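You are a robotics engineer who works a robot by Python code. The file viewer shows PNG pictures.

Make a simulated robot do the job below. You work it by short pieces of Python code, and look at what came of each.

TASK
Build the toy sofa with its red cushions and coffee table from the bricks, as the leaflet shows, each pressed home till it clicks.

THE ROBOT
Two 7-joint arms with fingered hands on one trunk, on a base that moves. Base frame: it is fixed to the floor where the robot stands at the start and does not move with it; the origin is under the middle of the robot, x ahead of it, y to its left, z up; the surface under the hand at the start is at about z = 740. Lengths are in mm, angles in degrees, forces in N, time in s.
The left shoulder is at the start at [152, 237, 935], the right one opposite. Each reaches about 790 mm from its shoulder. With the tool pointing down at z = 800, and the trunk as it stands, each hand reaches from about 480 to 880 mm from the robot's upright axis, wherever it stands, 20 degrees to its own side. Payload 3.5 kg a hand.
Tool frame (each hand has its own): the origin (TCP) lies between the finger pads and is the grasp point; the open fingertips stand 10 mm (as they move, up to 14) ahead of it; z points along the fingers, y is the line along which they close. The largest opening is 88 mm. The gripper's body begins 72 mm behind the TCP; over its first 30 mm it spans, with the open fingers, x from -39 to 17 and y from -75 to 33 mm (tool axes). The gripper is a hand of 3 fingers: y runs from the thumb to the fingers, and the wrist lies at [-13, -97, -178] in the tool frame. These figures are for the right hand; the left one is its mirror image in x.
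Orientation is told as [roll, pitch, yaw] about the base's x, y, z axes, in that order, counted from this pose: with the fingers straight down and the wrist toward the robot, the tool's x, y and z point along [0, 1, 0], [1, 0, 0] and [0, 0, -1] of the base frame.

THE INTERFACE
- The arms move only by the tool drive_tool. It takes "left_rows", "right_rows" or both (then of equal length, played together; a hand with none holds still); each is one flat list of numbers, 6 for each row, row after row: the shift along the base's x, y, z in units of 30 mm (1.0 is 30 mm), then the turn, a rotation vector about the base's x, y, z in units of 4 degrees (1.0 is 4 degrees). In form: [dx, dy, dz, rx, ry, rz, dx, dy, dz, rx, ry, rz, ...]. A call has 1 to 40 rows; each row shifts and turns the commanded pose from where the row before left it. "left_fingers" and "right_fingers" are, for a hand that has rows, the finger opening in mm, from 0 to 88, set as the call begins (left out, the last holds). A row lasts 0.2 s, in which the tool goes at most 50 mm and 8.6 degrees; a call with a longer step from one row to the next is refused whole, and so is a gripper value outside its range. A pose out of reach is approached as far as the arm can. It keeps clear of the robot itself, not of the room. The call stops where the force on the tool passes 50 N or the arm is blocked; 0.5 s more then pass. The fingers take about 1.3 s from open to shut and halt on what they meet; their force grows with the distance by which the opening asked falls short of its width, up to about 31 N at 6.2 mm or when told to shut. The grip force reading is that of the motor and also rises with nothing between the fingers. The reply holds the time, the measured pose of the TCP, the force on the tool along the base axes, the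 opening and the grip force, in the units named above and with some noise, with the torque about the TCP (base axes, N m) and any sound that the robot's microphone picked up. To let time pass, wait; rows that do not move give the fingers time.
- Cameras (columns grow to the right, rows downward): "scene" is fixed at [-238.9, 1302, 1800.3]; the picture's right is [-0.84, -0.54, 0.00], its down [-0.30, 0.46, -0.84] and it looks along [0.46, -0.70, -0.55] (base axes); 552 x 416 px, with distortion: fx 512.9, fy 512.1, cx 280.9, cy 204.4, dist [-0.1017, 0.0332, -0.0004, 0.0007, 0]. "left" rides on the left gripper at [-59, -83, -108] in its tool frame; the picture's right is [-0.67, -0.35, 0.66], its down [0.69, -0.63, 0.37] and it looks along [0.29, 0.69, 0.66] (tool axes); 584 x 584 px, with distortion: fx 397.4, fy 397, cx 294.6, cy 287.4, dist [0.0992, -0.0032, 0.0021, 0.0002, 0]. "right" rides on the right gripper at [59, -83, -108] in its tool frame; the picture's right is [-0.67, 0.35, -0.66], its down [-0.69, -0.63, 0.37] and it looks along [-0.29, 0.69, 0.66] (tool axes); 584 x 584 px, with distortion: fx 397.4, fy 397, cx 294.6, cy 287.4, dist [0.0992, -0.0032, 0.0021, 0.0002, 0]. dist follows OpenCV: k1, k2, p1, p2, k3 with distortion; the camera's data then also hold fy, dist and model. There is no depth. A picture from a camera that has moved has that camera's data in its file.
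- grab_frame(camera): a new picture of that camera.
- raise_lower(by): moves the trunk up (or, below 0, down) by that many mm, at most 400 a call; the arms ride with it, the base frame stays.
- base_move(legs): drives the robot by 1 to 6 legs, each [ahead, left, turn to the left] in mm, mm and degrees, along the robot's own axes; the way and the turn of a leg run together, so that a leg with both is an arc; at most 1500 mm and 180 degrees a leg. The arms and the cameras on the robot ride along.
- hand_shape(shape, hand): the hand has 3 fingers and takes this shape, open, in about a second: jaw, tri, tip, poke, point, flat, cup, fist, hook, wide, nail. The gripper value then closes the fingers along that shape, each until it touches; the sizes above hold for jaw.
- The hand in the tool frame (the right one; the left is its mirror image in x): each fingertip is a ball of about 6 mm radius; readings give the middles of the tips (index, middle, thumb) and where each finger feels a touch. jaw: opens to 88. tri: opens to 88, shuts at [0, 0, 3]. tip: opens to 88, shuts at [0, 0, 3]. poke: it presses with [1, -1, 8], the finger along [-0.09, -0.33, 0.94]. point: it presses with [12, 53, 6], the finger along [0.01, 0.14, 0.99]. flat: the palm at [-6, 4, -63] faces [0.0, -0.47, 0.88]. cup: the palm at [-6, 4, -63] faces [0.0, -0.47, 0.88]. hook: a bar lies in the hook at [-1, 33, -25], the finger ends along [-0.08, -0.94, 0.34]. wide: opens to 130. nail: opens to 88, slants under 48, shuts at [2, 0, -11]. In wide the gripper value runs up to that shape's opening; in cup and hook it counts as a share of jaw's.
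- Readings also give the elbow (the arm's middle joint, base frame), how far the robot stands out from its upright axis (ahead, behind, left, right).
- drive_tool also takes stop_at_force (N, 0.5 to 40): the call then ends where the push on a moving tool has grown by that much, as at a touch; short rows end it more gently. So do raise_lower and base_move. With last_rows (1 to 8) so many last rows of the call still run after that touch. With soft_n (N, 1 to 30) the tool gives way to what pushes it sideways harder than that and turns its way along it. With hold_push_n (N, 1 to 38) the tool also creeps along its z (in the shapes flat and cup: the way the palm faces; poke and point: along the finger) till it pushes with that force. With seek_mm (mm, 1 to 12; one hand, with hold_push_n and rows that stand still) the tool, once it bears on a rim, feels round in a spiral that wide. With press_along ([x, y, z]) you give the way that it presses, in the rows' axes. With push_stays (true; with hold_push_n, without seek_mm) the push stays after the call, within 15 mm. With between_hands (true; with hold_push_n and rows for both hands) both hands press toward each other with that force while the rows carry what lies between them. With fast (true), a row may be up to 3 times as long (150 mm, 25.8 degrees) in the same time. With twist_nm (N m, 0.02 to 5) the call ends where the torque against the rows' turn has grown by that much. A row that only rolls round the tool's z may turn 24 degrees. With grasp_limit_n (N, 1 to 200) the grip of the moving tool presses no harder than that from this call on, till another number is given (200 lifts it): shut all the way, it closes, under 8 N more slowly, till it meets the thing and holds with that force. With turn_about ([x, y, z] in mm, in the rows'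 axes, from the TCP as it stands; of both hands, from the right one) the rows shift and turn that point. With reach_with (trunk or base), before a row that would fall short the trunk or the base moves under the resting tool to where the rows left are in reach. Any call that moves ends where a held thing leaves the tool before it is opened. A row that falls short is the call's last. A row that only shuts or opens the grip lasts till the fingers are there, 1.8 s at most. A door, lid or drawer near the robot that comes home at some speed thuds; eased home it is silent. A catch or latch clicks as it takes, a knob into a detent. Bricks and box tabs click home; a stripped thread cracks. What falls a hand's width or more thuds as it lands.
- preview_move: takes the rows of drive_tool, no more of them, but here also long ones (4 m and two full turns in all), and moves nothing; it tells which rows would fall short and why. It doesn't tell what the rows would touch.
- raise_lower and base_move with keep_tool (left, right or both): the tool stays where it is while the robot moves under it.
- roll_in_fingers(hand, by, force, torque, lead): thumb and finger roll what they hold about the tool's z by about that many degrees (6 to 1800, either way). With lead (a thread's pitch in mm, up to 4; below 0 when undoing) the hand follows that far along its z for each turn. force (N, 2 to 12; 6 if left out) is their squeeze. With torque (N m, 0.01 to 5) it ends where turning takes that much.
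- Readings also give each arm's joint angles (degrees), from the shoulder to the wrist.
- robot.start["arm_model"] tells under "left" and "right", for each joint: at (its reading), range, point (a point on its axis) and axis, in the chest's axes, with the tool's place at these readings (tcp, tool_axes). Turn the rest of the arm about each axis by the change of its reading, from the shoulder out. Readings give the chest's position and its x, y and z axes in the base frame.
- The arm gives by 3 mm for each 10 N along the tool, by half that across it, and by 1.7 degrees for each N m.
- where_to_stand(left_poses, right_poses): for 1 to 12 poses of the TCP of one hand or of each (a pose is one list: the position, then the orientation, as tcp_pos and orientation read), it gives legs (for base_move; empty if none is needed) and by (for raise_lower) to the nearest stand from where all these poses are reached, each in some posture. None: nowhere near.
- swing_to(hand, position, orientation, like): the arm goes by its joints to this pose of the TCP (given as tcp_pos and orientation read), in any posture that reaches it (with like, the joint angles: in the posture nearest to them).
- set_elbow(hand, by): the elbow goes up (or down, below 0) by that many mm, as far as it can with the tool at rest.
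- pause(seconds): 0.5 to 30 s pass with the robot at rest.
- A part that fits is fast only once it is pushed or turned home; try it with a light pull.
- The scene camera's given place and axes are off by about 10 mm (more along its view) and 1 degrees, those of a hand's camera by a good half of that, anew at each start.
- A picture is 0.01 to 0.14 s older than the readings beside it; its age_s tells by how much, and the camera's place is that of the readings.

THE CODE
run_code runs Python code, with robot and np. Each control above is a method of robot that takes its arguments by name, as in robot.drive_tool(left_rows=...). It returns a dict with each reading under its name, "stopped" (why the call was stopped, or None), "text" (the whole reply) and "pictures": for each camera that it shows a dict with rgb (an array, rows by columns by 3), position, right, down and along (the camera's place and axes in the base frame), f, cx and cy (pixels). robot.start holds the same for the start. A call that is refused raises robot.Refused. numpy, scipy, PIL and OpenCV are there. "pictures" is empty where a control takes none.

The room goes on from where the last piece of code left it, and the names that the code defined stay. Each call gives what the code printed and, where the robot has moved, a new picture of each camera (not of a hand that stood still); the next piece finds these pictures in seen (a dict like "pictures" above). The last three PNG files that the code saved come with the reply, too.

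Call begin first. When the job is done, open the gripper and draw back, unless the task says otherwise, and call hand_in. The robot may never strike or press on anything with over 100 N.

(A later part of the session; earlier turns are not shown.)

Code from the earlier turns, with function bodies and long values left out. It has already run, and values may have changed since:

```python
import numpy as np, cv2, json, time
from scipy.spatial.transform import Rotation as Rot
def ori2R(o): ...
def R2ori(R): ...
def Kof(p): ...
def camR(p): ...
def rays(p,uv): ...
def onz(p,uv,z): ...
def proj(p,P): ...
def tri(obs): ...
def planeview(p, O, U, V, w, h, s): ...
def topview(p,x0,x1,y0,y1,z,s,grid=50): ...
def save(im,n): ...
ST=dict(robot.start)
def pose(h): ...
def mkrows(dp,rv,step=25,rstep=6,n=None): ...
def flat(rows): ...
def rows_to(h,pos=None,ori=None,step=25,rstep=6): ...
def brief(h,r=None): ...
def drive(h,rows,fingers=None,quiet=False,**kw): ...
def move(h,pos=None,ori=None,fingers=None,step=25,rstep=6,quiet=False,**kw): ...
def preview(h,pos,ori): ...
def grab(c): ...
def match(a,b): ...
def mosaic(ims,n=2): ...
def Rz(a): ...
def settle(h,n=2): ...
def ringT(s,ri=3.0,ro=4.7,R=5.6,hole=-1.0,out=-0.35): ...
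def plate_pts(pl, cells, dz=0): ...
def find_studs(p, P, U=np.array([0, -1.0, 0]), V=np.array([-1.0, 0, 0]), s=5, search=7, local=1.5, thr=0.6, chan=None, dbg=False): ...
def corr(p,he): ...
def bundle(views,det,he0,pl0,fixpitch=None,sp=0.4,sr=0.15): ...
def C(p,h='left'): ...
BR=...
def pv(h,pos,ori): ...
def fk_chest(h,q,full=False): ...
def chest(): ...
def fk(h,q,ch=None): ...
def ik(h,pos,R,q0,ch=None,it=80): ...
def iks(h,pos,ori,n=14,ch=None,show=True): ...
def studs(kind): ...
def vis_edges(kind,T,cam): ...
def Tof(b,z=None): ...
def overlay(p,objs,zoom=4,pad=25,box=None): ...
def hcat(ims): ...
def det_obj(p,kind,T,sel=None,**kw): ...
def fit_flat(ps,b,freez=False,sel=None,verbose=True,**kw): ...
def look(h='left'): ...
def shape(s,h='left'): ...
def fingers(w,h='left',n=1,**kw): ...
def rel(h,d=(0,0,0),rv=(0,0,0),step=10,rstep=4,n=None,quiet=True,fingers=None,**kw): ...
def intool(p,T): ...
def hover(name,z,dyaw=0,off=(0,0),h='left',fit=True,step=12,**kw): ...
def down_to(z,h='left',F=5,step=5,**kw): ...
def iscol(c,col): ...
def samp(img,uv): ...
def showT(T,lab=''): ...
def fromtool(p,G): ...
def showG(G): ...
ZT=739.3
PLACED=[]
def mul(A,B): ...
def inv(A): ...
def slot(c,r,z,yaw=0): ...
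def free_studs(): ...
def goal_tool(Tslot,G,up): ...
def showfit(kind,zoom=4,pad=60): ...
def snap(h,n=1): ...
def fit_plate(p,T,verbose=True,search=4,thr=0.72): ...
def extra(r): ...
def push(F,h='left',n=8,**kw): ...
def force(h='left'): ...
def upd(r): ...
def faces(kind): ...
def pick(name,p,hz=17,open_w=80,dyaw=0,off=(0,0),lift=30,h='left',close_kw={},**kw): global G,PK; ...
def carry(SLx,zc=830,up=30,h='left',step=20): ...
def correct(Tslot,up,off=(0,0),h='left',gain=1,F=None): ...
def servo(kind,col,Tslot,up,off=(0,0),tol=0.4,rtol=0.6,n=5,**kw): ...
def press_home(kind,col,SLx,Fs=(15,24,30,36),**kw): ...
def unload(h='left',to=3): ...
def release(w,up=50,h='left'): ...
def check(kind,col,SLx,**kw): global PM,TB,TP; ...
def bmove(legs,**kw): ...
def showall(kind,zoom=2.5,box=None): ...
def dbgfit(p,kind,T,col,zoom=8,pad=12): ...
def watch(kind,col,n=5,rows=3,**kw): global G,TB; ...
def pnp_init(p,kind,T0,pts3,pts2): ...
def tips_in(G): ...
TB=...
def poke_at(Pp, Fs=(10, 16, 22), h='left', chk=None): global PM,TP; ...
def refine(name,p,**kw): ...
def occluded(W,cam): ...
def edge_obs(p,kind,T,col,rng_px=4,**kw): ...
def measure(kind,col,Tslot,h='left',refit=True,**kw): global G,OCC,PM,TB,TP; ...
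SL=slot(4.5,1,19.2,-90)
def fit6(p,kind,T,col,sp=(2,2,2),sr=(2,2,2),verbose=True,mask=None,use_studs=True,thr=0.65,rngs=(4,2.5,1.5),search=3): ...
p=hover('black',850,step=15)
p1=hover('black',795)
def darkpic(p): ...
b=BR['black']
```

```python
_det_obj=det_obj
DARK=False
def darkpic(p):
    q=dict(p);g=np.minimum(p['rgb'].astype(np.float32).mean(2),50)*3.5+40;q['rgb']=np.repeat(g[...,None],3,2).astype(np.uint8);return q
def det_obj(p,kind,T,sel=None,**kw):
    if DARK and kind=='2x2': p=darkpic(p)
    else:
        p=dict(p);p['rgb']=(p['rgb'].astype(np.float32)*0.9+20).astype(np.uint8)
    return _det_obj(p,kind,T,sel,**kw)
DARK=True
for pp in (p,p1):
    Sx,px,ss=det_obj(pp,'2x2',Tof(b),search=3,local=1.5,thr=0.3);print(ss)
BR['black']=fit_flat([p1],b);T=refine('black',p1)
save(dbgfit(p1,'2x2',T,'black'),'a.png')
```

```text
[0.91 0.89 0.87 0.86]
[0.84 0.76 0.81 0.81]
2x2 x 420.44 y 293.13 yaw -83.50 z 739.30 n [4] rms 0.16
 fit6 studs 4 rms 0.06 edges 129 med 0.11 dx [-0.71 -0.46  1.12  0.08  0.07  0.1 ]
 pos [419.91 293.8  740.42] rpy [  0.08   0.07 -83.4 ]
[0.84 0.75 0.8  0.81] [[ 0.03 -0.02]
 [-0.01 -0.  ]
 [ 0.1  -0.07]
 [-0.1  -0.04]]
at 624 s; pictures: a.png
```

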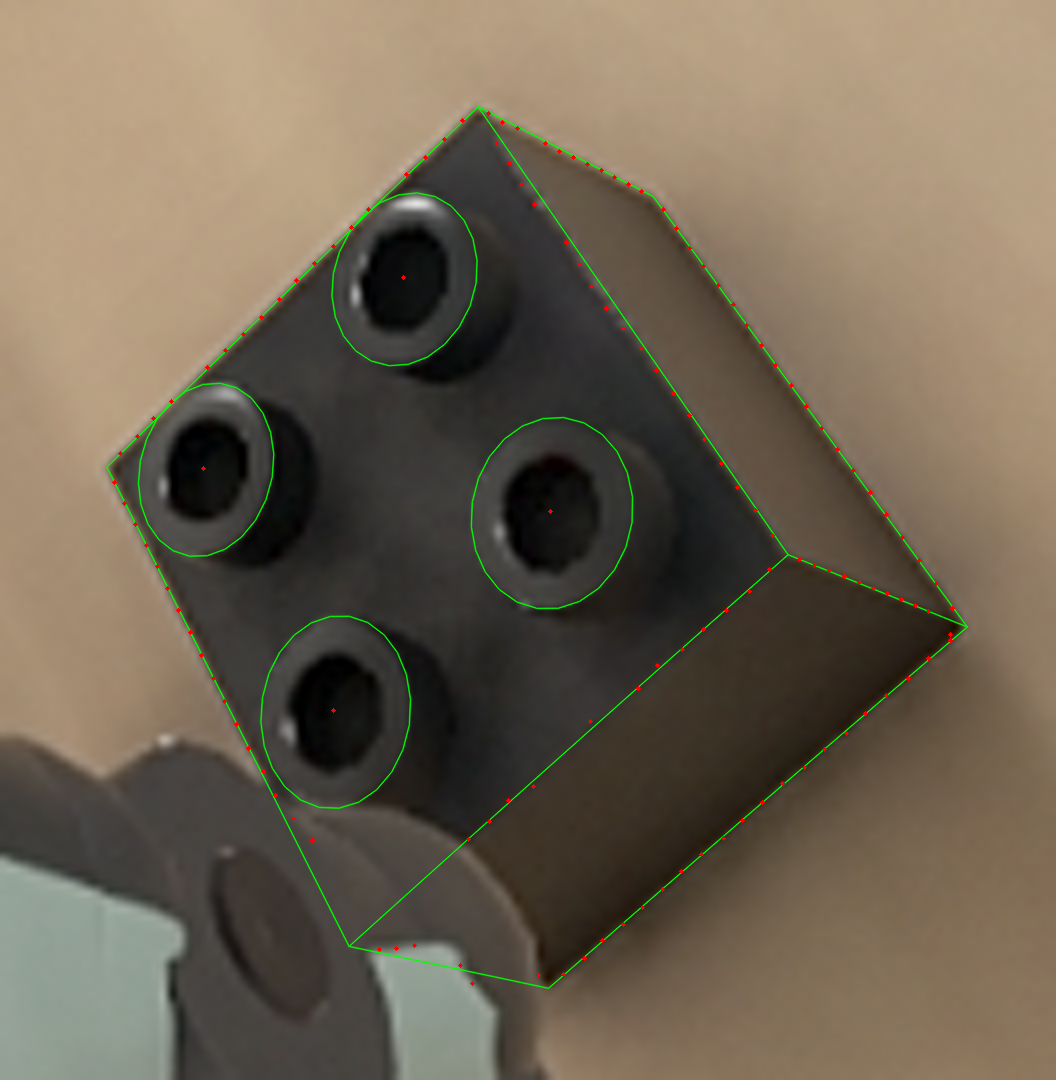

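```python
if pick('black',p1,hz=18.5,open_w=50,close_kw=dict(grasp_limit_n=14)):
    SL=slot(2.5,6.5,0,-90);carry(SL,zc=825,up=25)
    E=measure('2x2','black',SL)
    save(showall('2x2',zoom=2,box=[0,0,584,584]),'a.png')
```

```text
left t 626.7 pos [419.8, 294.3, 757.9] ori [0.2, 0.2, -83.7] F [0.0, -0.2, 0.2] w 50.5 gf 0.1 stop: None
  w 24.4 gf 14.4 touch [[-8.1, 13.9, 4.0], [7.9, 13.7, 3.0], [-0.1, -18.8, 2.9]] F [-0.3, 0.0, -0.4]
 fit6 studs 2 rms 0.05 edges 106 med 0.15 dx [-1.78  0.49  0.27  1.39  0.54 -0.66]
 in hand: pos [ 0.18 -1.83 18.23] axes z [ -1.15   0.39 -57.29] x [-0.24 57.3   0.39]
 fit6 studs 2 rms 0.06 edges 100 med 0.15 dx [-0.28  0.26  0.02 -0.2  -0.42  0.84]
 in hand: pos [ 0.41 -2.02 18.2 ] axes z [ -0.95  -0.03 -57.29] x [ 0.58 57.3  -0.04]
left t 630.4 pos [420.1, 294.5, 786.3] ori [0.2, 0.2, -83.7] F [0.4, -0.1, -0.5] w 24.7 gf 13.5 stop: None
left t 634.6 pos [491.1, 338.6, 789.0] ori [-1.0, 0.1, -79.8] F [-0.2, 0.6, -0.6] w 24.2 gf 13.8 stop: None
[81.7, 89.7, -55.7, 88.9, 153.7, -84.6, -40.4]
 plate n 21 (out 2) rms 0.15 pos [544.71 319.05 739.85] rpy [-0.05 -0.05 10.58]
 fit6 studs 2 rms 0.07 edges 100 med 0.22 dx [-0.21  0.02  0.06 -0.68  0.28 -0.79]
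 ERR in slot frame [ 0.08 -2.   25.65] rot [-0.92  0.28 -0.56] | tcp [490.15 339.04 789.98] G [ 0.28 -2.29 18.14]
at 635 s; pictures: scene, left, a.png
```

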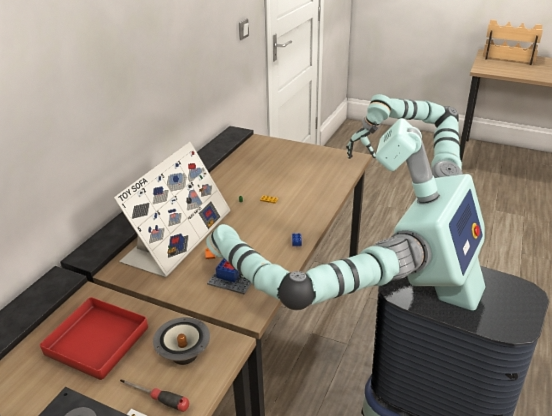

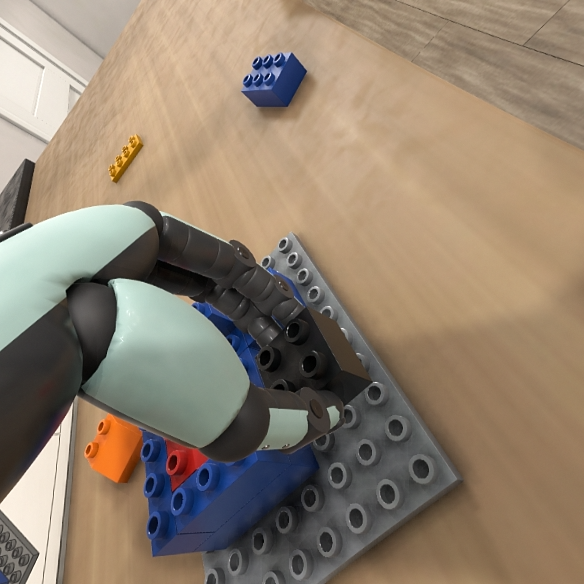

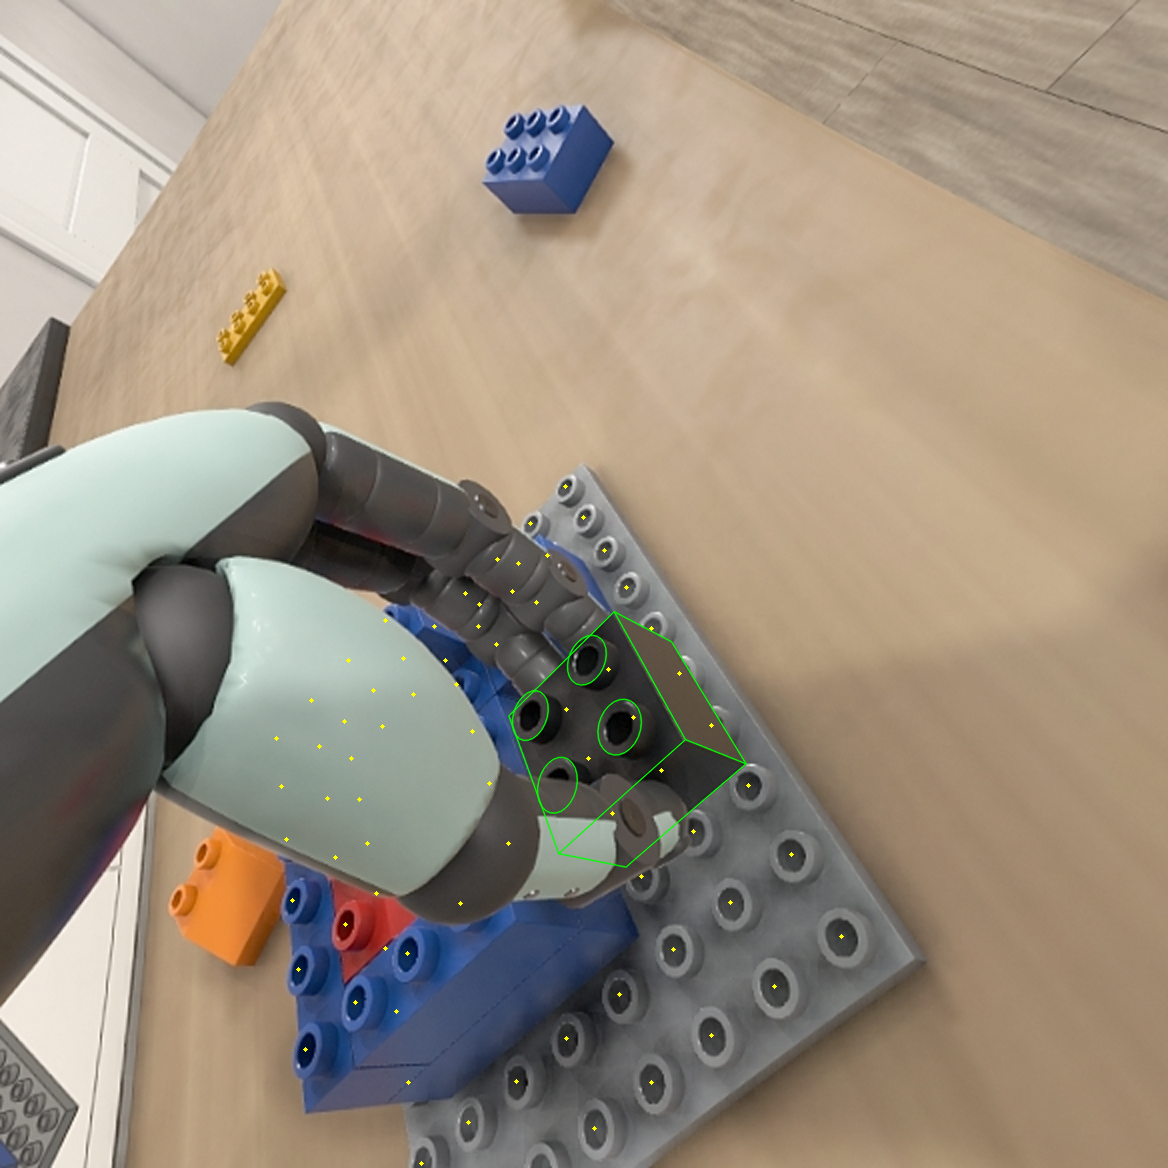

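```python
E=servo('2x2','black',SL,11,(0,0),tol=0.8,n=1)
E=servo('2x2','black',SL,6,(0,0),rtol=1.0)
r=rel('left',(0,0,-6),step=1,stop_at_force=3,quiet=False)
E=measure('2x2','black',SL)
ok=np.abs(E[1][:2]).max()<0.8 and press_home('2x2','black',SL,(12,16))
if ok:
    release(44,up=55);check('2x2','black',SL);PLACED.append(('2x2',SL))
save(showall('2x2'),'a.png')
```

```text
plate n 20 (out 0) rms 0.19 pos [546.31 319.41 739.82] rpy [ 0.15 -0.03 10.7 ]
 fit6 studs 2 rms 0.06 edges 101 med 0.24 dx [ 0.22  0.16 -0.26  0.05 -0.15 -0.03]
 ERR in slot frame [ 0.07 -0.4  10.35] rot [ 0.16 -0.05 -0.16] | tcp [492.81 339.67 775.03] G [ 0.45 -2.04 18.4 ]
 plate n 21 (out 0) rms 0.21 pos [544.01 318.24 740.16] rpy [ 0.14 -0.02 10.58]
 fit6 studs 2 rms 0.06 edges 100 med 0.23 dx [ 0.03 -0.02 -0.04 -0.17 -0.05 -0.  ]
 ERR in slot frame [-0.    0.39  6.13] rot [ 0.03 -0.1  -0.13] | tcp [491.35 338.9  771.2 ] G [ 0.39 -1.99 18.44]
left t 639.7 pos [493.4, 340.1, 766.0] ori [-0.1, -0.1, -79.3] F [-0.3, 0.7, 0.4] w 24.5 gf 13.8 stop: stopped in row 6 (left hand): the force on the tool changed by as much as was asked; the commanded pose now lies on the row's line, as far along as the tool got
 plate n 18 (out 0) rms 0.22 pos [545.25 318.32 740.  ] rpy [ 0.19  0.1  10.64]
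 fit6 studs 2 rms 0.05 edges 95 med 0.20 dx [-0.28 -0.2   0.29  0.57  0.09  0.3 ]
 ERR in slot frame [0.14 0.32 2.9 ] rot [ 0.63 -0.03  0.14] | tcp [492.71 338.5  767.64] G [ 0.31 -2.29 18.15]
left t 641.5 pos [493.0, 338.3, 763.1] ori [0.1, -0.2, -79.4] F [1.6, 0.6, 10.6] w 23.4 gf 13.5 stop: None
    [] [[-7.8, 13.2, 3.9], [7.3, 13.0, 2.9], [-1.0, -19.3, 3.2]] [-0.01, -0.02, 0.01]
 plate n 16 (out 0) rms 0.21 pos [545.25 319.41 739.47] rpy [ 0.09 -0.01 10.61]
 fit6 studs 2 rms 0.04 edges 78 med 0.19 dx [-0.08 -0.24  0.85  2.29 -0.03 -0.17]
 ERR in slot frame [0.29 0.47 0.36] rot [ 3.12 -0.16  0.02] | tcp [492.59 339.44 763.57] G [ 0.52 -2.36 17.29]
*** HEARD click at 643.3
left t 643.3 pos [493.4, 338.9, 761.8] ori [0.1, -0.1, -79.3] F [1.8, 0.9, 15.5] w 23.6 gf 14.4 stop: None heard=click
    ['heard: click'] [[-7.8, 13.1, 3.4], [7.7, 13.2, 2.7], [-1.0, -19.4, 3.3]] [0.06, 0.04, -0.01]
 plate n 16 (out 0) rms 0.23 pos [545.5  318.43 740.64] rpy [ 0.05  0.02 10.56]
 fit6 studs 2 rms 0.02 edges 91 med 0.21 dx [-0.17  0.05  0.94 -2.62 -0.07  0.16]
 ERR in slot frame [ 0.12  0.38 -0.22] rot [ 0.56 -0.21  0.21] | tcp [493.26 338.61 763.24] G [-0.01 -2.52 16.36]
  unloaded [0.96 0.12 3.25]
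left t 650.8 pos [492.5, 338.6, 761.7] ori [-0.1, -0.1, -79.3] F [0.3, 1.1, -0.2] w 43.4 gf 0.0 stop: None
left t 653.2 pos [493.3, 339.0, 816.6] ori [-0.1, -0.1, -79.3] F [-0.6, 0.5, -1.1] w 43.4 gf 0.2 stop: None
 plate n 30 (out 0) rms 0.18 pos [546.1  318.58 740.2 ] rpy [ 0.08  0.01 10.69]
 fit6 studs 4 rms 0.07 edges 130 med 0.17 dx [ 0.02  0.14 -0.1   0.28  0.15  0.01]
 SEAT [-0.01  0.19 -0.1 ] [0.28 0.15 0.01]
at 654 s; pictures: scene, left, a.png
```

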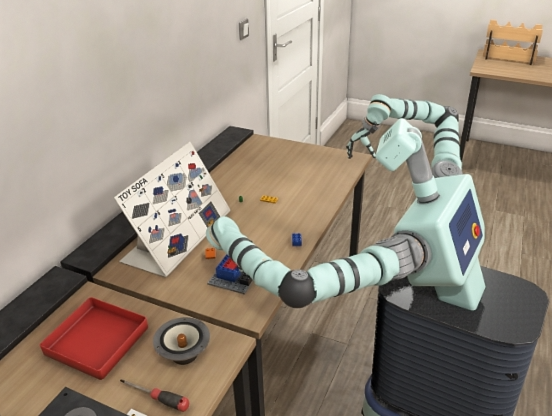

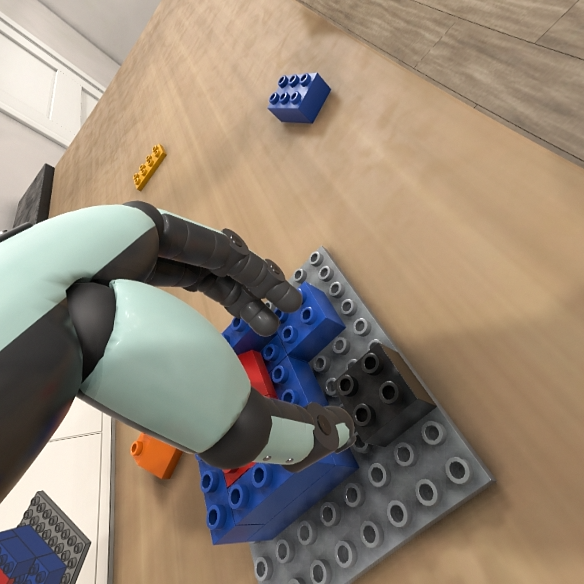

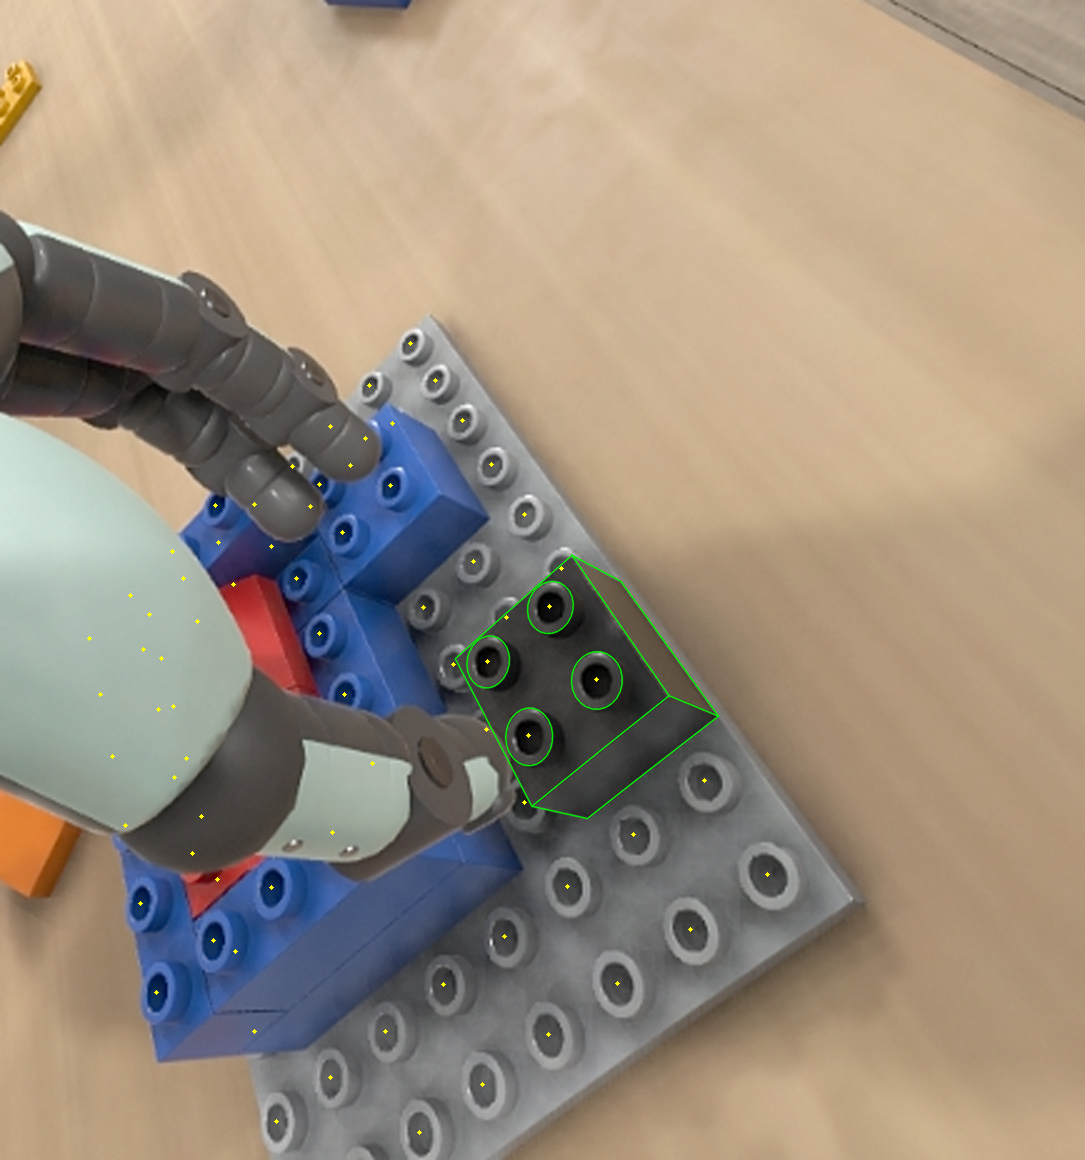

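```python
DARK=False
move('left',[490,330,860],None,step=12,quiet=True)
move('left',[520,200,860],[0,0,0],step=18,rstep=5,quiet=True,fingers=80)
bmove([[0,-150,0],[130,0,0]])
b=BR['yellow'];b.update(z=ZT)
pv('left',[b['x'],b['y'],750],[0,0,b['yaw']])
p=hover('yellow',840,step=15,fit=False)
save(topview(p,620,840,-180,0,ZT+10.6,4),'a.png')
```

```text
None [43.3, -140.8, -0.5] [650.4, 47.9, 860.3] [0.0, -0.1, -0.2] []
left [697, -105, 750] [0, 0, 14] every row is in reach
  tcp [ 695.73 -106.27  840.76] [0.2, -0.1, 13.9] brick-tcp [1.27 1.27] q [121.5, 44.9, -78.4, 92.8, 99.7, -108.1, 123.8]
at 665 s; pictures: scene, right, left, a.png
```

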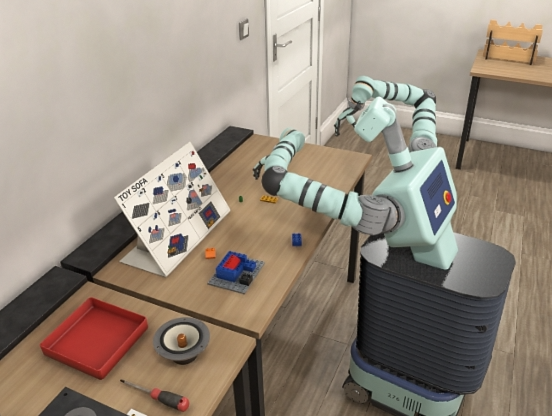

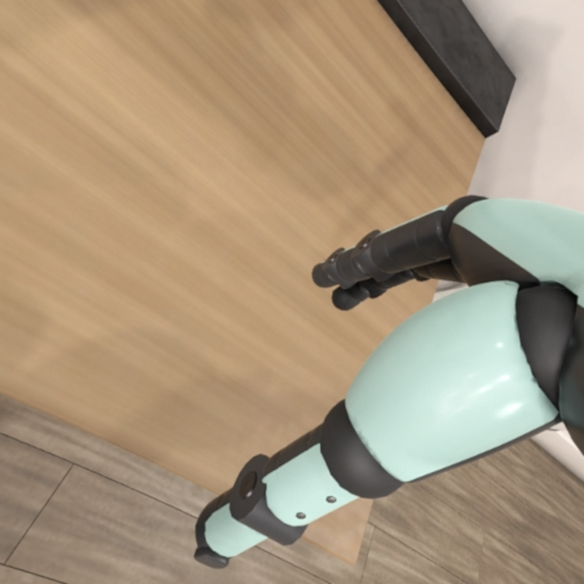

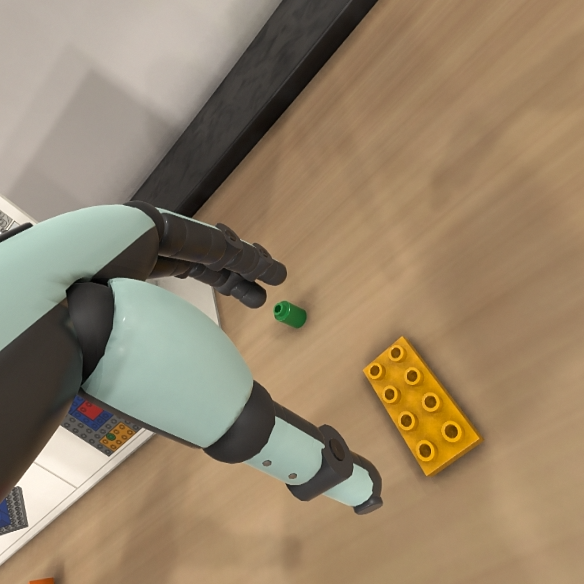

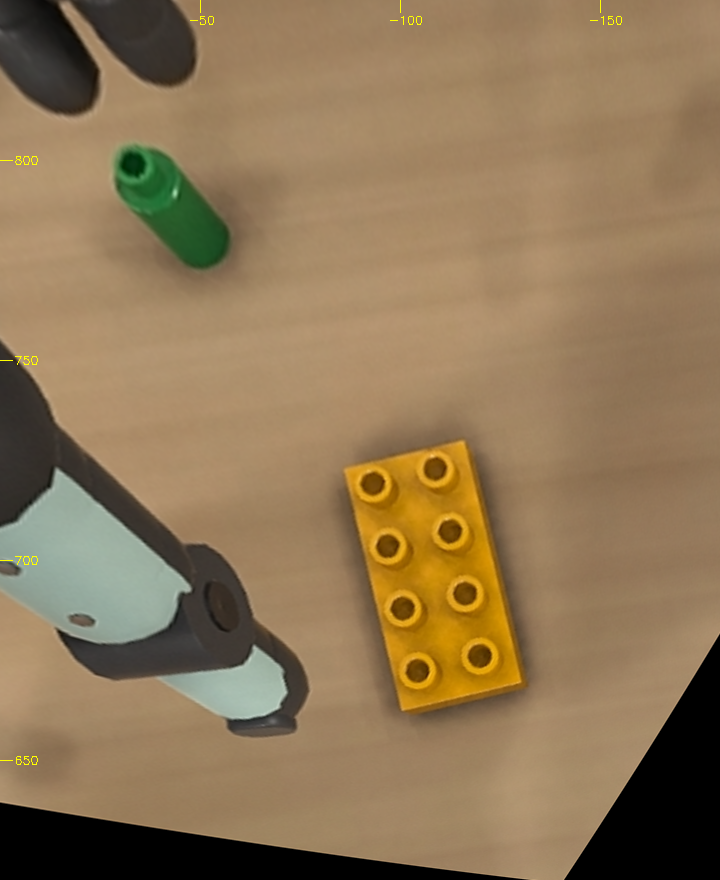

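```python
BR['yellow']=fit_flat([p],BR['yellow'])
p1=hover('yellow',785)
T=refine('yellow',p1)
save(dbgfit(p1,'p2x4',T,'yellow',zoom=6),'a.png')
```

```text
p2x4 x 697.50 y -106.63 yaw 13.38 z 739.30 n [8] rms 0.07
p2x4 x 697.60 y -107.40 yaw 13.35 z 739.30 n [8] rms 0.20
  tcp [ 695.64 -105.85  785.82] [0.1, -0.1, 13.3] brick-tcp [ 1.97 -1.55] q [115.7, 43.9, -80.1, 94.5, 92.0, -103.9, 124.7]
 fit6 studs 8 rms 0.07 edges 185 med 0.08 dx [-0.49 -0.32  0.89  0.15 -0.02  0.05]
 pos [ 697.21 -107.82  740.19] rpy [ 0.15 -0.02 13.4 ]
[0.93 0.92 0.9  0.92 0.89 0.92 0.9  0.92] [[-0.01  0.01]
 [ 0.07  0.08]
 [ 0.02 -0.19]
 [ 0.03  0.06]
 [ 0.04 -0.05]
 [ 0.09  0.04]
 [ 0.09 -0.02]
 [ 0.06 -0.04]]
at 667 s; pictures: scene, left, a.png
```

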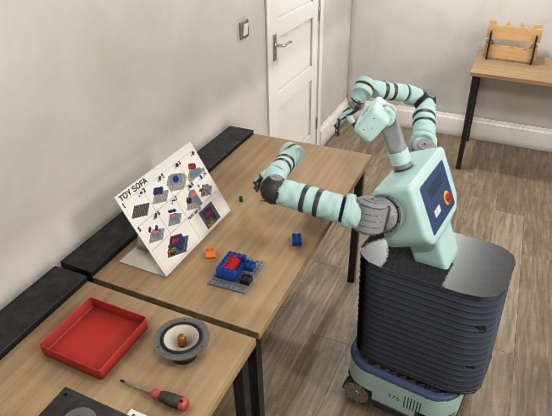

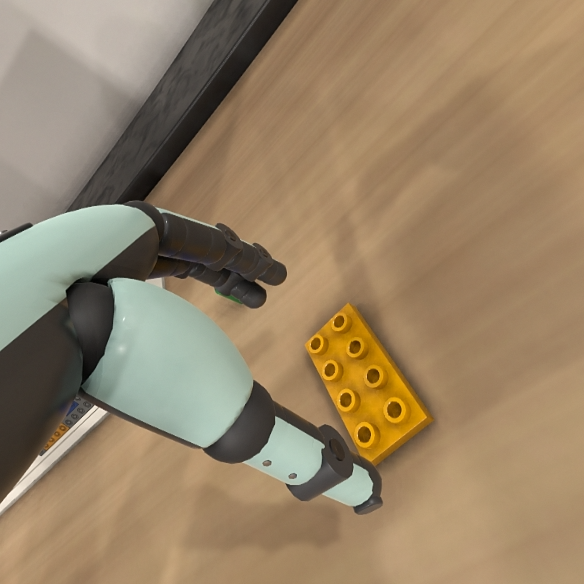

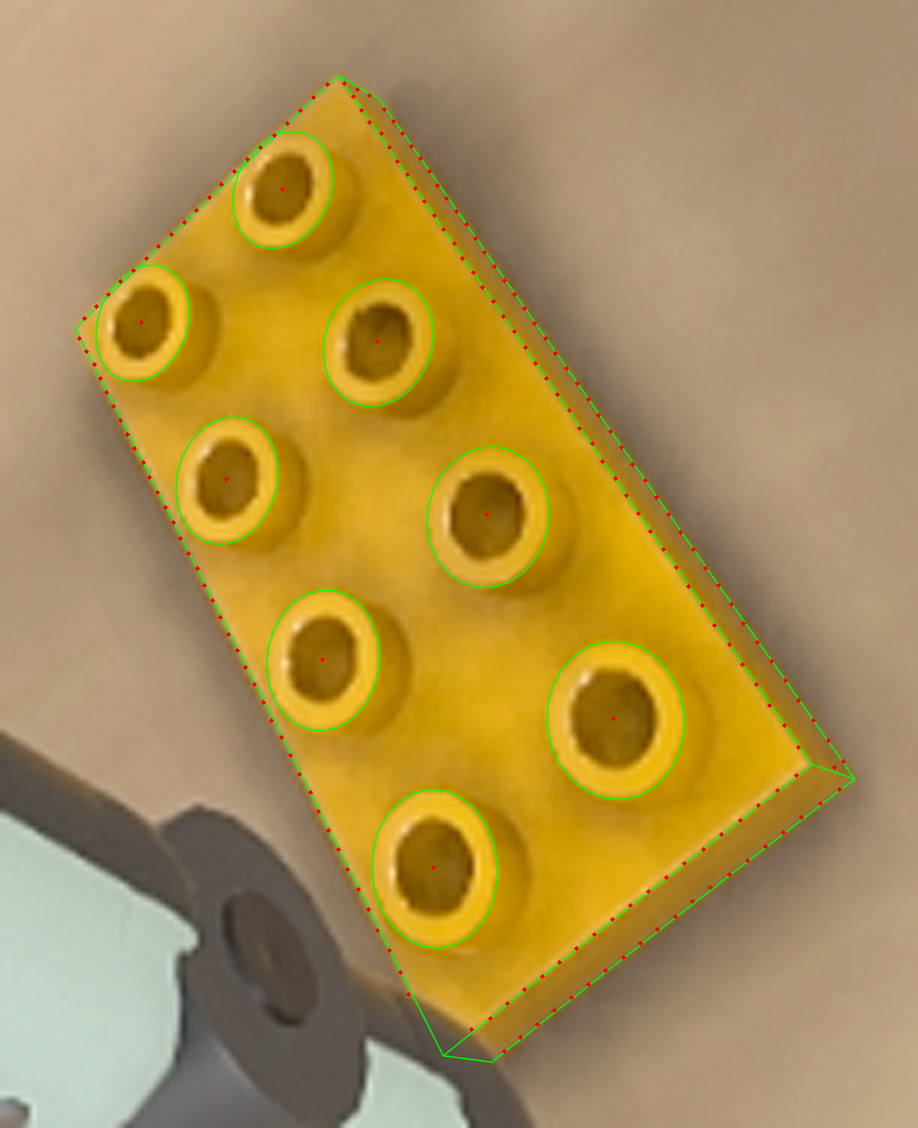

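```python
b=BR['yellow'];d=np.array([b['x'],b['y'],0])-p1['tcp'];d[2]=0
rel('left',d,Rot.from_matrix(ori2R([0,0,b['yaw']])@p1['R'].T).as_rotvec(degrees=True),fingers=74,n=2)
rel('left',(0,0,b['z']+16-p1['tcp'][2]),step=5,stop_at_force=4,quiet=False)
r=rel('left',(0,0,-12),step=1,stop_at_force=2,quiet=False)
r=push(3,n=5)
pa=look();T=fit6(pa,'p2x4',Tof(b),'yellow');G=intool(pa,T);showG(G);print(tips_in(G))
r=drive('left',[[0]*6]*6,fingers=0,grasp_limit_n=6,hold_push_n=3);print(r.get('left_touch'))
pb=look();TB=fit6(pb,'p2x4',T,'yellow',search=5);G=intool(pb,TB);showT(TB);print(tips_in(G))
for i in range(4):
    rel('left',(0,0,2.5),step=1.3);settle('left',2)
    p=look();TB=fit6(p,'p2x4',fromtool(p,G),'yellow',search=5,sr=(3,4,3));G=intool(p,TB);showT(TB);showG(G);print(ST.get('left_touch'))
print(tips_in(G))
save(dbgfit(look(),'p2x4',TB,'yellow',zoom=5,pad=30),'a.png')
```

```text
left t 669.9 pos [697.7, -107.4, 756.8] ori [-0.2, -0.1, 13.4] F [0.2, -0.7, -0.1] w 74.9 gf 0.1 stop: None
left t 672.2 pos [699.5, -105.2, 749.7] ori [-0.2, -0.2, 13.4] F [0.0, 0.1, -0.7] w 74.7 gf 0.1 stop: stopped in row 9 (left hand): the force on the tool changed by as much as was asked; the commanded pose now lies on the row's line, as far along as the tool got
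left t 673.4 pos [699.0, -104.8, 749.3] ori [-0.2, -0.4, 13.4] F [-0.8, 0.5, 4.6] w 72.1 gf 0.0 stop: None
    [] [None, [9.4, 43.5, 10.1], None] [0.09, -0.16, 0.04]
 fit6 studs 7 rms 0.09 edges 154 med 0.12 dx [-0.51  0.64  0.19  0.54  0.44  0.28]
 in hand: pos [-0.17 -0.44 10.1 ] axes z [ -0.7    0.82 -57.29] x [ 0.27 57.29  0.82]
[[ 42.21  -6.93   7.59]
 [ 43.16   6.77   7.84]
 [-42.27  -0.03   7.7 ]]
left t 675.2 pos [699.2, -105.6, 749.3] ori [-0.2, -0.1, 13.4] F [-0.4, 0.8, 3.8] w 56.6 gf 5.9 stop: None
[[-6.5, 31.9, 3.9], [8.3, 34.3, 5.4], [0.0, -30.6, 3.0]]
 fit6 studs 7 rms 0.10 edges 142 med 0.12 dx [ 1.26 -2.15 -0.6  -0.1   0.09 -0.5 ]
 pos [ 698.25 -109.08  739.75] rpy [ 0.44  0.53 13.18]
[[ 35.24  -6.5    7.86]
 [ 36.46   6.41   7.92]
 [-35.2   -0.18   7.69]]
 fit6 studs 7 rms 0.11 edges 142 med 0.13 dx [ 0.46  0.13 -2.26  0.03  0.06  0.31]
 pos [ 697.9  -107.01  739.01] rpy [ 0.48  0.71 13.48]
 in hand: pos [ 0.04  0.82 12.35] axes z [ -0.73   0.87 -57.29] x [ 0.   57.29  0.87]
[[-6.8, 32.6, 6.2], [6.9, 32.8, 6.0], [-0.3, -30.8, 5.7]]
 fit6 studs 5 rms 0.09 edges 147 med 0.14 dx [-0.84 -0.04 -2.7  -0.07 -0.01 -0.09]
 pos [ 698.21 -107.46  739.72] rpy [ 0.31  0.63 13.36]
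 in hand: pos [ 0.03 -0.06 15.04] axes z [ -0.66   0.86 -57.29] x [-0.09 57.29  0.86]
[[-7.5, 28.9, 4.9], [6.3, 31.5, 8.2], [2.8, -29.7, 8.0]]
 fit6 studs 5 rms 0.09 edges 149 med 0.15 dx [-0.06 -0.05 -0.61  0.55  0.18 -0.41]
 pos [ 696.64 -106.62  740.46] rpy [ 0.95  0.85 13.01]
 in hand: pos [ 0.02 -0.14 15.65] axes z [ -1.21   1.04 -57.28] x [-0.49 57.29  1.05]
[[-9.2, 28.3, 5.0], [3.6, 30.6, 8.5], [3.7, -31.0, 8.2]]
 fit6 studs 3 rms 0.11 edges 164 med 0.12 dx [-0.66 -0.47 -3.75 -0.49 -0.27 -1.41]
 pos [ 696.7  -109.02  739.6 ] rpy [ 0.35  0.53 11.48]
 in hand: pos [-0.4  -0.86 19.4 ] axes z [ -0.71   0.77 -57.29] x [-1.9  57.26  0.8 ]
[[-7.3, 26.7, 9.1], [7.1, 28.5, 9.2], [0.0, -27.4, 9.2]]
[[ 27.03  -5.4   16.84]
 [ 29.17   8.47  16.21]
 [-24.35  -0.62  15.87]]
[0.88 0.86 0.92] [[ 0.07 -0.15]
 [ 0.07 -0.08]
 [ 0.01  0.18]]
at 681 s; pictures: scene, left, a.png
```

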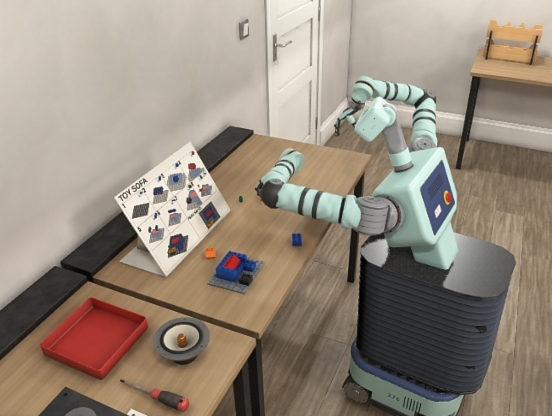

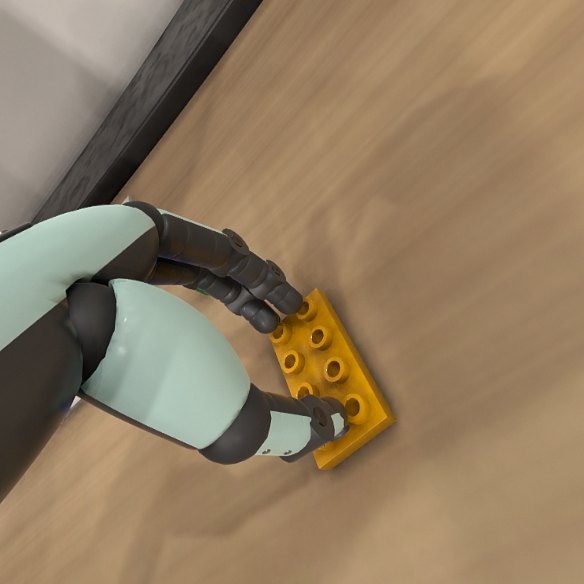

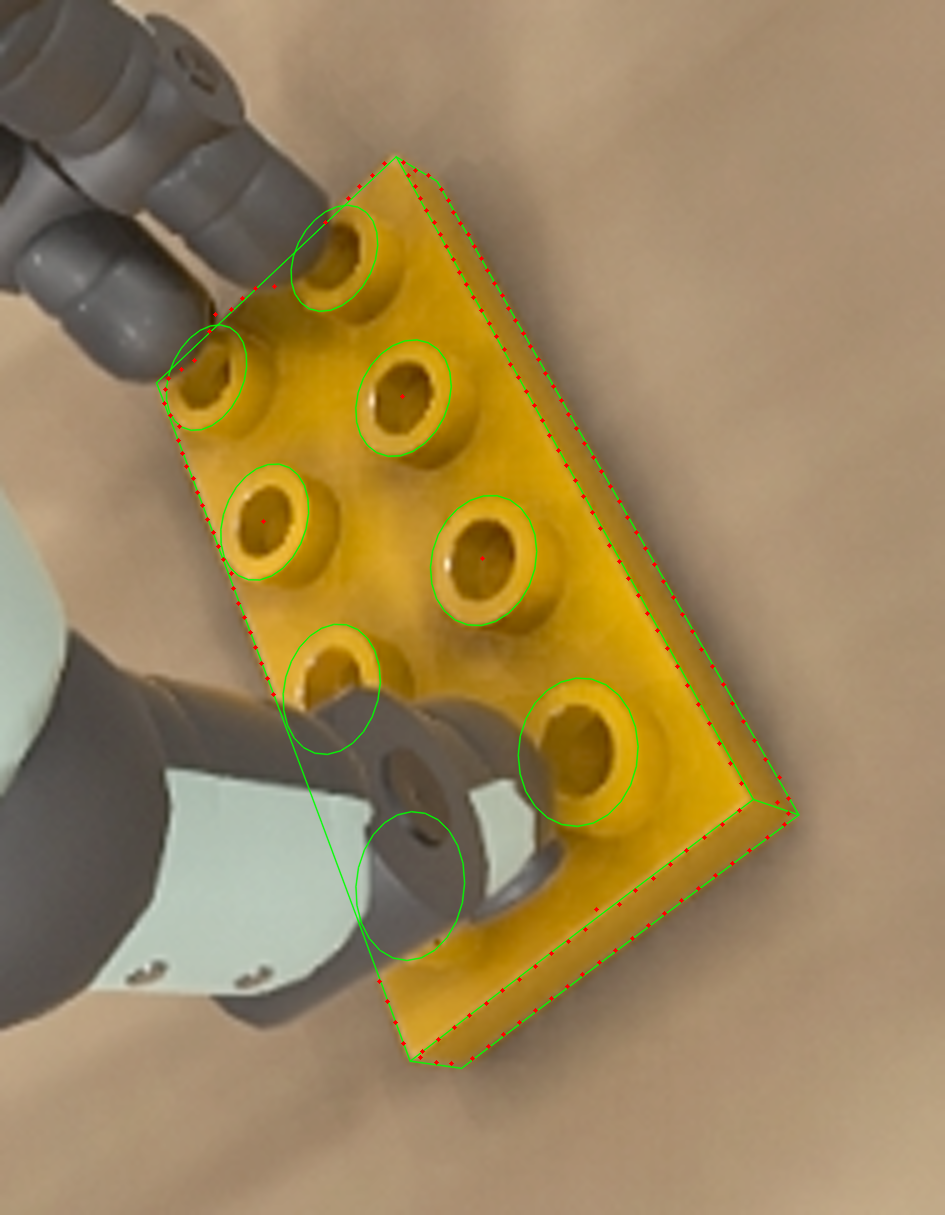

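```python
rel('left',(0,0,6),step=3,fingers=60);rel('left',(0,0,50),step=10)
shape('nail');fingers(44,n=3)
p=look();BR['yellow']=fit_flat([p],BR['yellow']);b=BR['yellow']
pv('left',[b['x']-15,b['y'],750],[0,0,b['yaw']-90])
p1=hover('yellow',775,dyaw=-90,off=(-15,0),step=6)
T=refine('yellow',p1);G=intool(p1,T);print(tips_in(G),ST['left_fingertips'])
```

```text
p2x4 x 697.61 y -107.24 yaw 11.22 z 740.19 n [8] rms 0.07
left [682.614248030235, -107.24242394909456, 750] [0, 0, -78.77542755085116] every row is in reach
p2x4 x 696.39 y -106.77 yaw 11.07 z 740.19 n [6] rms 0.23
  tcp [ 681.71 -109.92  774.37] [-0.3, -0.1, -78.5] brick-tcp [14.68  3.15] q [96.3, 47.3, -54.8, 82.5, 118.6, -78.9, -3.8]
 fit6 studs 6 rms 0.08 edges 133 med 0.10 dx [ 0.67 -0.8  -1.26 -0.13 -0.1   0.12]
 pos [ 697.21 -107.43  738.93] rpy [-0.13 -0.1  11.18]
[[-16.38 -27.92  45.97]
 [ -6.82   3.61  75.6 ]
 [-16.71  30.07  45.79]] [[-1.0, 28.4, -10.5], [8.5, -3.1, -40.2], [-1.0, -29.6, -10.3]]
at 690 s; pictures: scene, left
```

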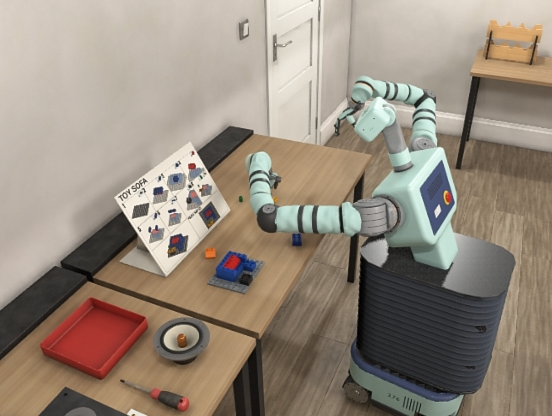

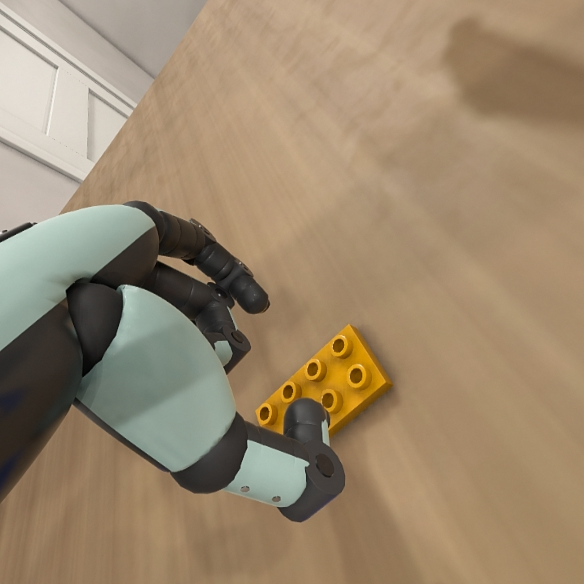

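```python
e=tips_in(G);b=BR['yellow']
rel('left',Rz(b['yaw'])@[-14-e[[0,2],0].mean(),-e[[0,2],1].mean(),0],n=1)
rel('left',(0,0,-(e[[0,2],2].mean()-15)),step=4,stop_at_force=3,quiet=False)
pa=look();T=fit6(pa,'p2x4',T,'yellow');G=intool(pa,T);print(tips_in(G))
r=rel('left',(0,0,-14),step=1,stop_at_force=2,quiet=False)
r=push(3,n=5)
pa=look();T=fit6(pa,'p2x4',T,'yellow');G=intool(pa,T);showG(G);print(tips_in(G))
r=drive('left',[[0]*6]*6,fingers=0,grasp_limit_n=5,hold_push_n=3);print(r.get('left_touch'))
pb=look();TB=fit6(pb,'p2x4',T,'yellow',search=5);G=intool(pb,TB);showT(TB);print(tips_in(G))
rel('left',(0,0,8),n=1);settle('left',2)
p=look();TB=fit6(p,'p2x4',fromtool(p,G),'yellow',search=5,sr=(4,4,3));G=intool(p,TB);showT(TB);showG(G);print(ST.get('left_touch'))
watch('p2x4','yellow',3,rows=5)
print(tips_in(G))
save(dbgfit(look(),'p2x4',TB,'yellow',zoom=5,pad=30),'a.png')
```

```text
left t 692.9 pos [684.2, -110.6, 742.6] ori [-0.3, -0.1, -78.4] F [0.3, 0.1, 0.5] w 44.0 gf 0.1 stop: None
 fit6 studs 6 rms 0.13 edges 100 med 0.14 dx [ 0.41 -0.45 -0.68 -0.07 -0.18  0.1 ]
[[-13.93 -29.13  13.56]
 [ -4.32   2.37  43.22]
 [-14.3   28.86  13.48]]
left t 695.2 pos [684.8, -110.3, 736.4] ori [-0.3, -0.1, -78.4] F [0.4, -1.0, -0.2] w 44.0 gf 0.1 stop: stopped in row 9 (left hand): the force on the tool changed by as much as was asked; the commanded pose now lies on the row's line, as far along as the tool got
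left t 696.4 pos [685.2, -110.1, 736.0] ori [-0.3, 0.0, -78.4] F [-0.1, 1.5, 2.6] w 44.3 gf 0.0 stop: None
    [] [[-3.3, 26.2, -4.6], None, [1.7, -26.0, -4.3]] [0.09, -0.02, 0.05]
 fit6 studs 3 rms 0.12 edges 111 med 0.15 dx [-0.62  0.53  0.72  0.12 -0.15  0.1 ]
 in hand: pos [13.11 -0.8  -3.53] axes z [ -0.64  -0.06 -57.3 ] x [57.3   0.26 -0.64]
[[-12.09 -28.86   7.58]
 [ -4.21   2.24  36.72]
 [-12.74  28.04   8.45]]
left t 698.1 pos [685.2, -109.1, 735.4] ori [-0.3, -0.2, -78.4] F [0.3, 0.3, 3.8] w 27.4 gf 5.0 stop: None
[[-2.0, 14.4, -8.3], None, [-0.2, -17.5, -8.8]]
 fit6 studs 4 rms 0.14 edges 76 med 0.20 dx [-0.47  0.45  1.33  0.28  0.34 -0.51]
 pos [ 696.42 -107.03  740.3 ] rpy [ 0.2  -0.09 10.88]
[[-13.71 -20.1    8.  ]
 [ -4.23   1.91  40.09]
 [-13.15  20.41   8.13]]
 fit6 studs 4 rms 0.10 edges 84 med 0.22 dx [ 0.09 -0.08 -1.62 -5.41 -2.37  0.27]
 pos [ 697.45 -106.98  745.14] rpy [-5.18 -2.43 11.36]
 in hand: pos [12.64 -0.06 -2.53] axes z [ -2.71  -5.05 -57.01] x [57.23  0.27 -2.74]
[[-0.3, 16.1, -8.4], None, [1.1, -16.8, -5.9]]
[12.66  0.02 -2.46] tilt [-2.65 -5.15] yaw 89.68 26.6 4.9 [[-0.4, 15.4, -9.3], None, [1.5, -15.9, -5.5]]
[12.66  0.03 -2.43] tilt [-2.6  -5.14] yaw 89.64 26.6 4.8 [[-0.3, 14.4, -8.4], None, [1.2, -16.2, -6.0]]
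[12.67  0.02 -2.45] tilt [-2.64 -5.11] yaw 89.66 26.6 5.2 [[-0.2, 15.0, -9.0], None, [0.7, -15.5, -6.2]]
[[-13.69 -20.38   8.32]
 [ -2.26  -2.45  45.37]
 [-13.48  19.74  10.99]]
[0.84 0.86 0.82 0.81] [[ 0.05 -0.26]
 [ 0.03 -0.06]
 [ 0.13  0.05]
 [-0.    0.07]]
at 703 s; pictures: scene, left, a.png
```

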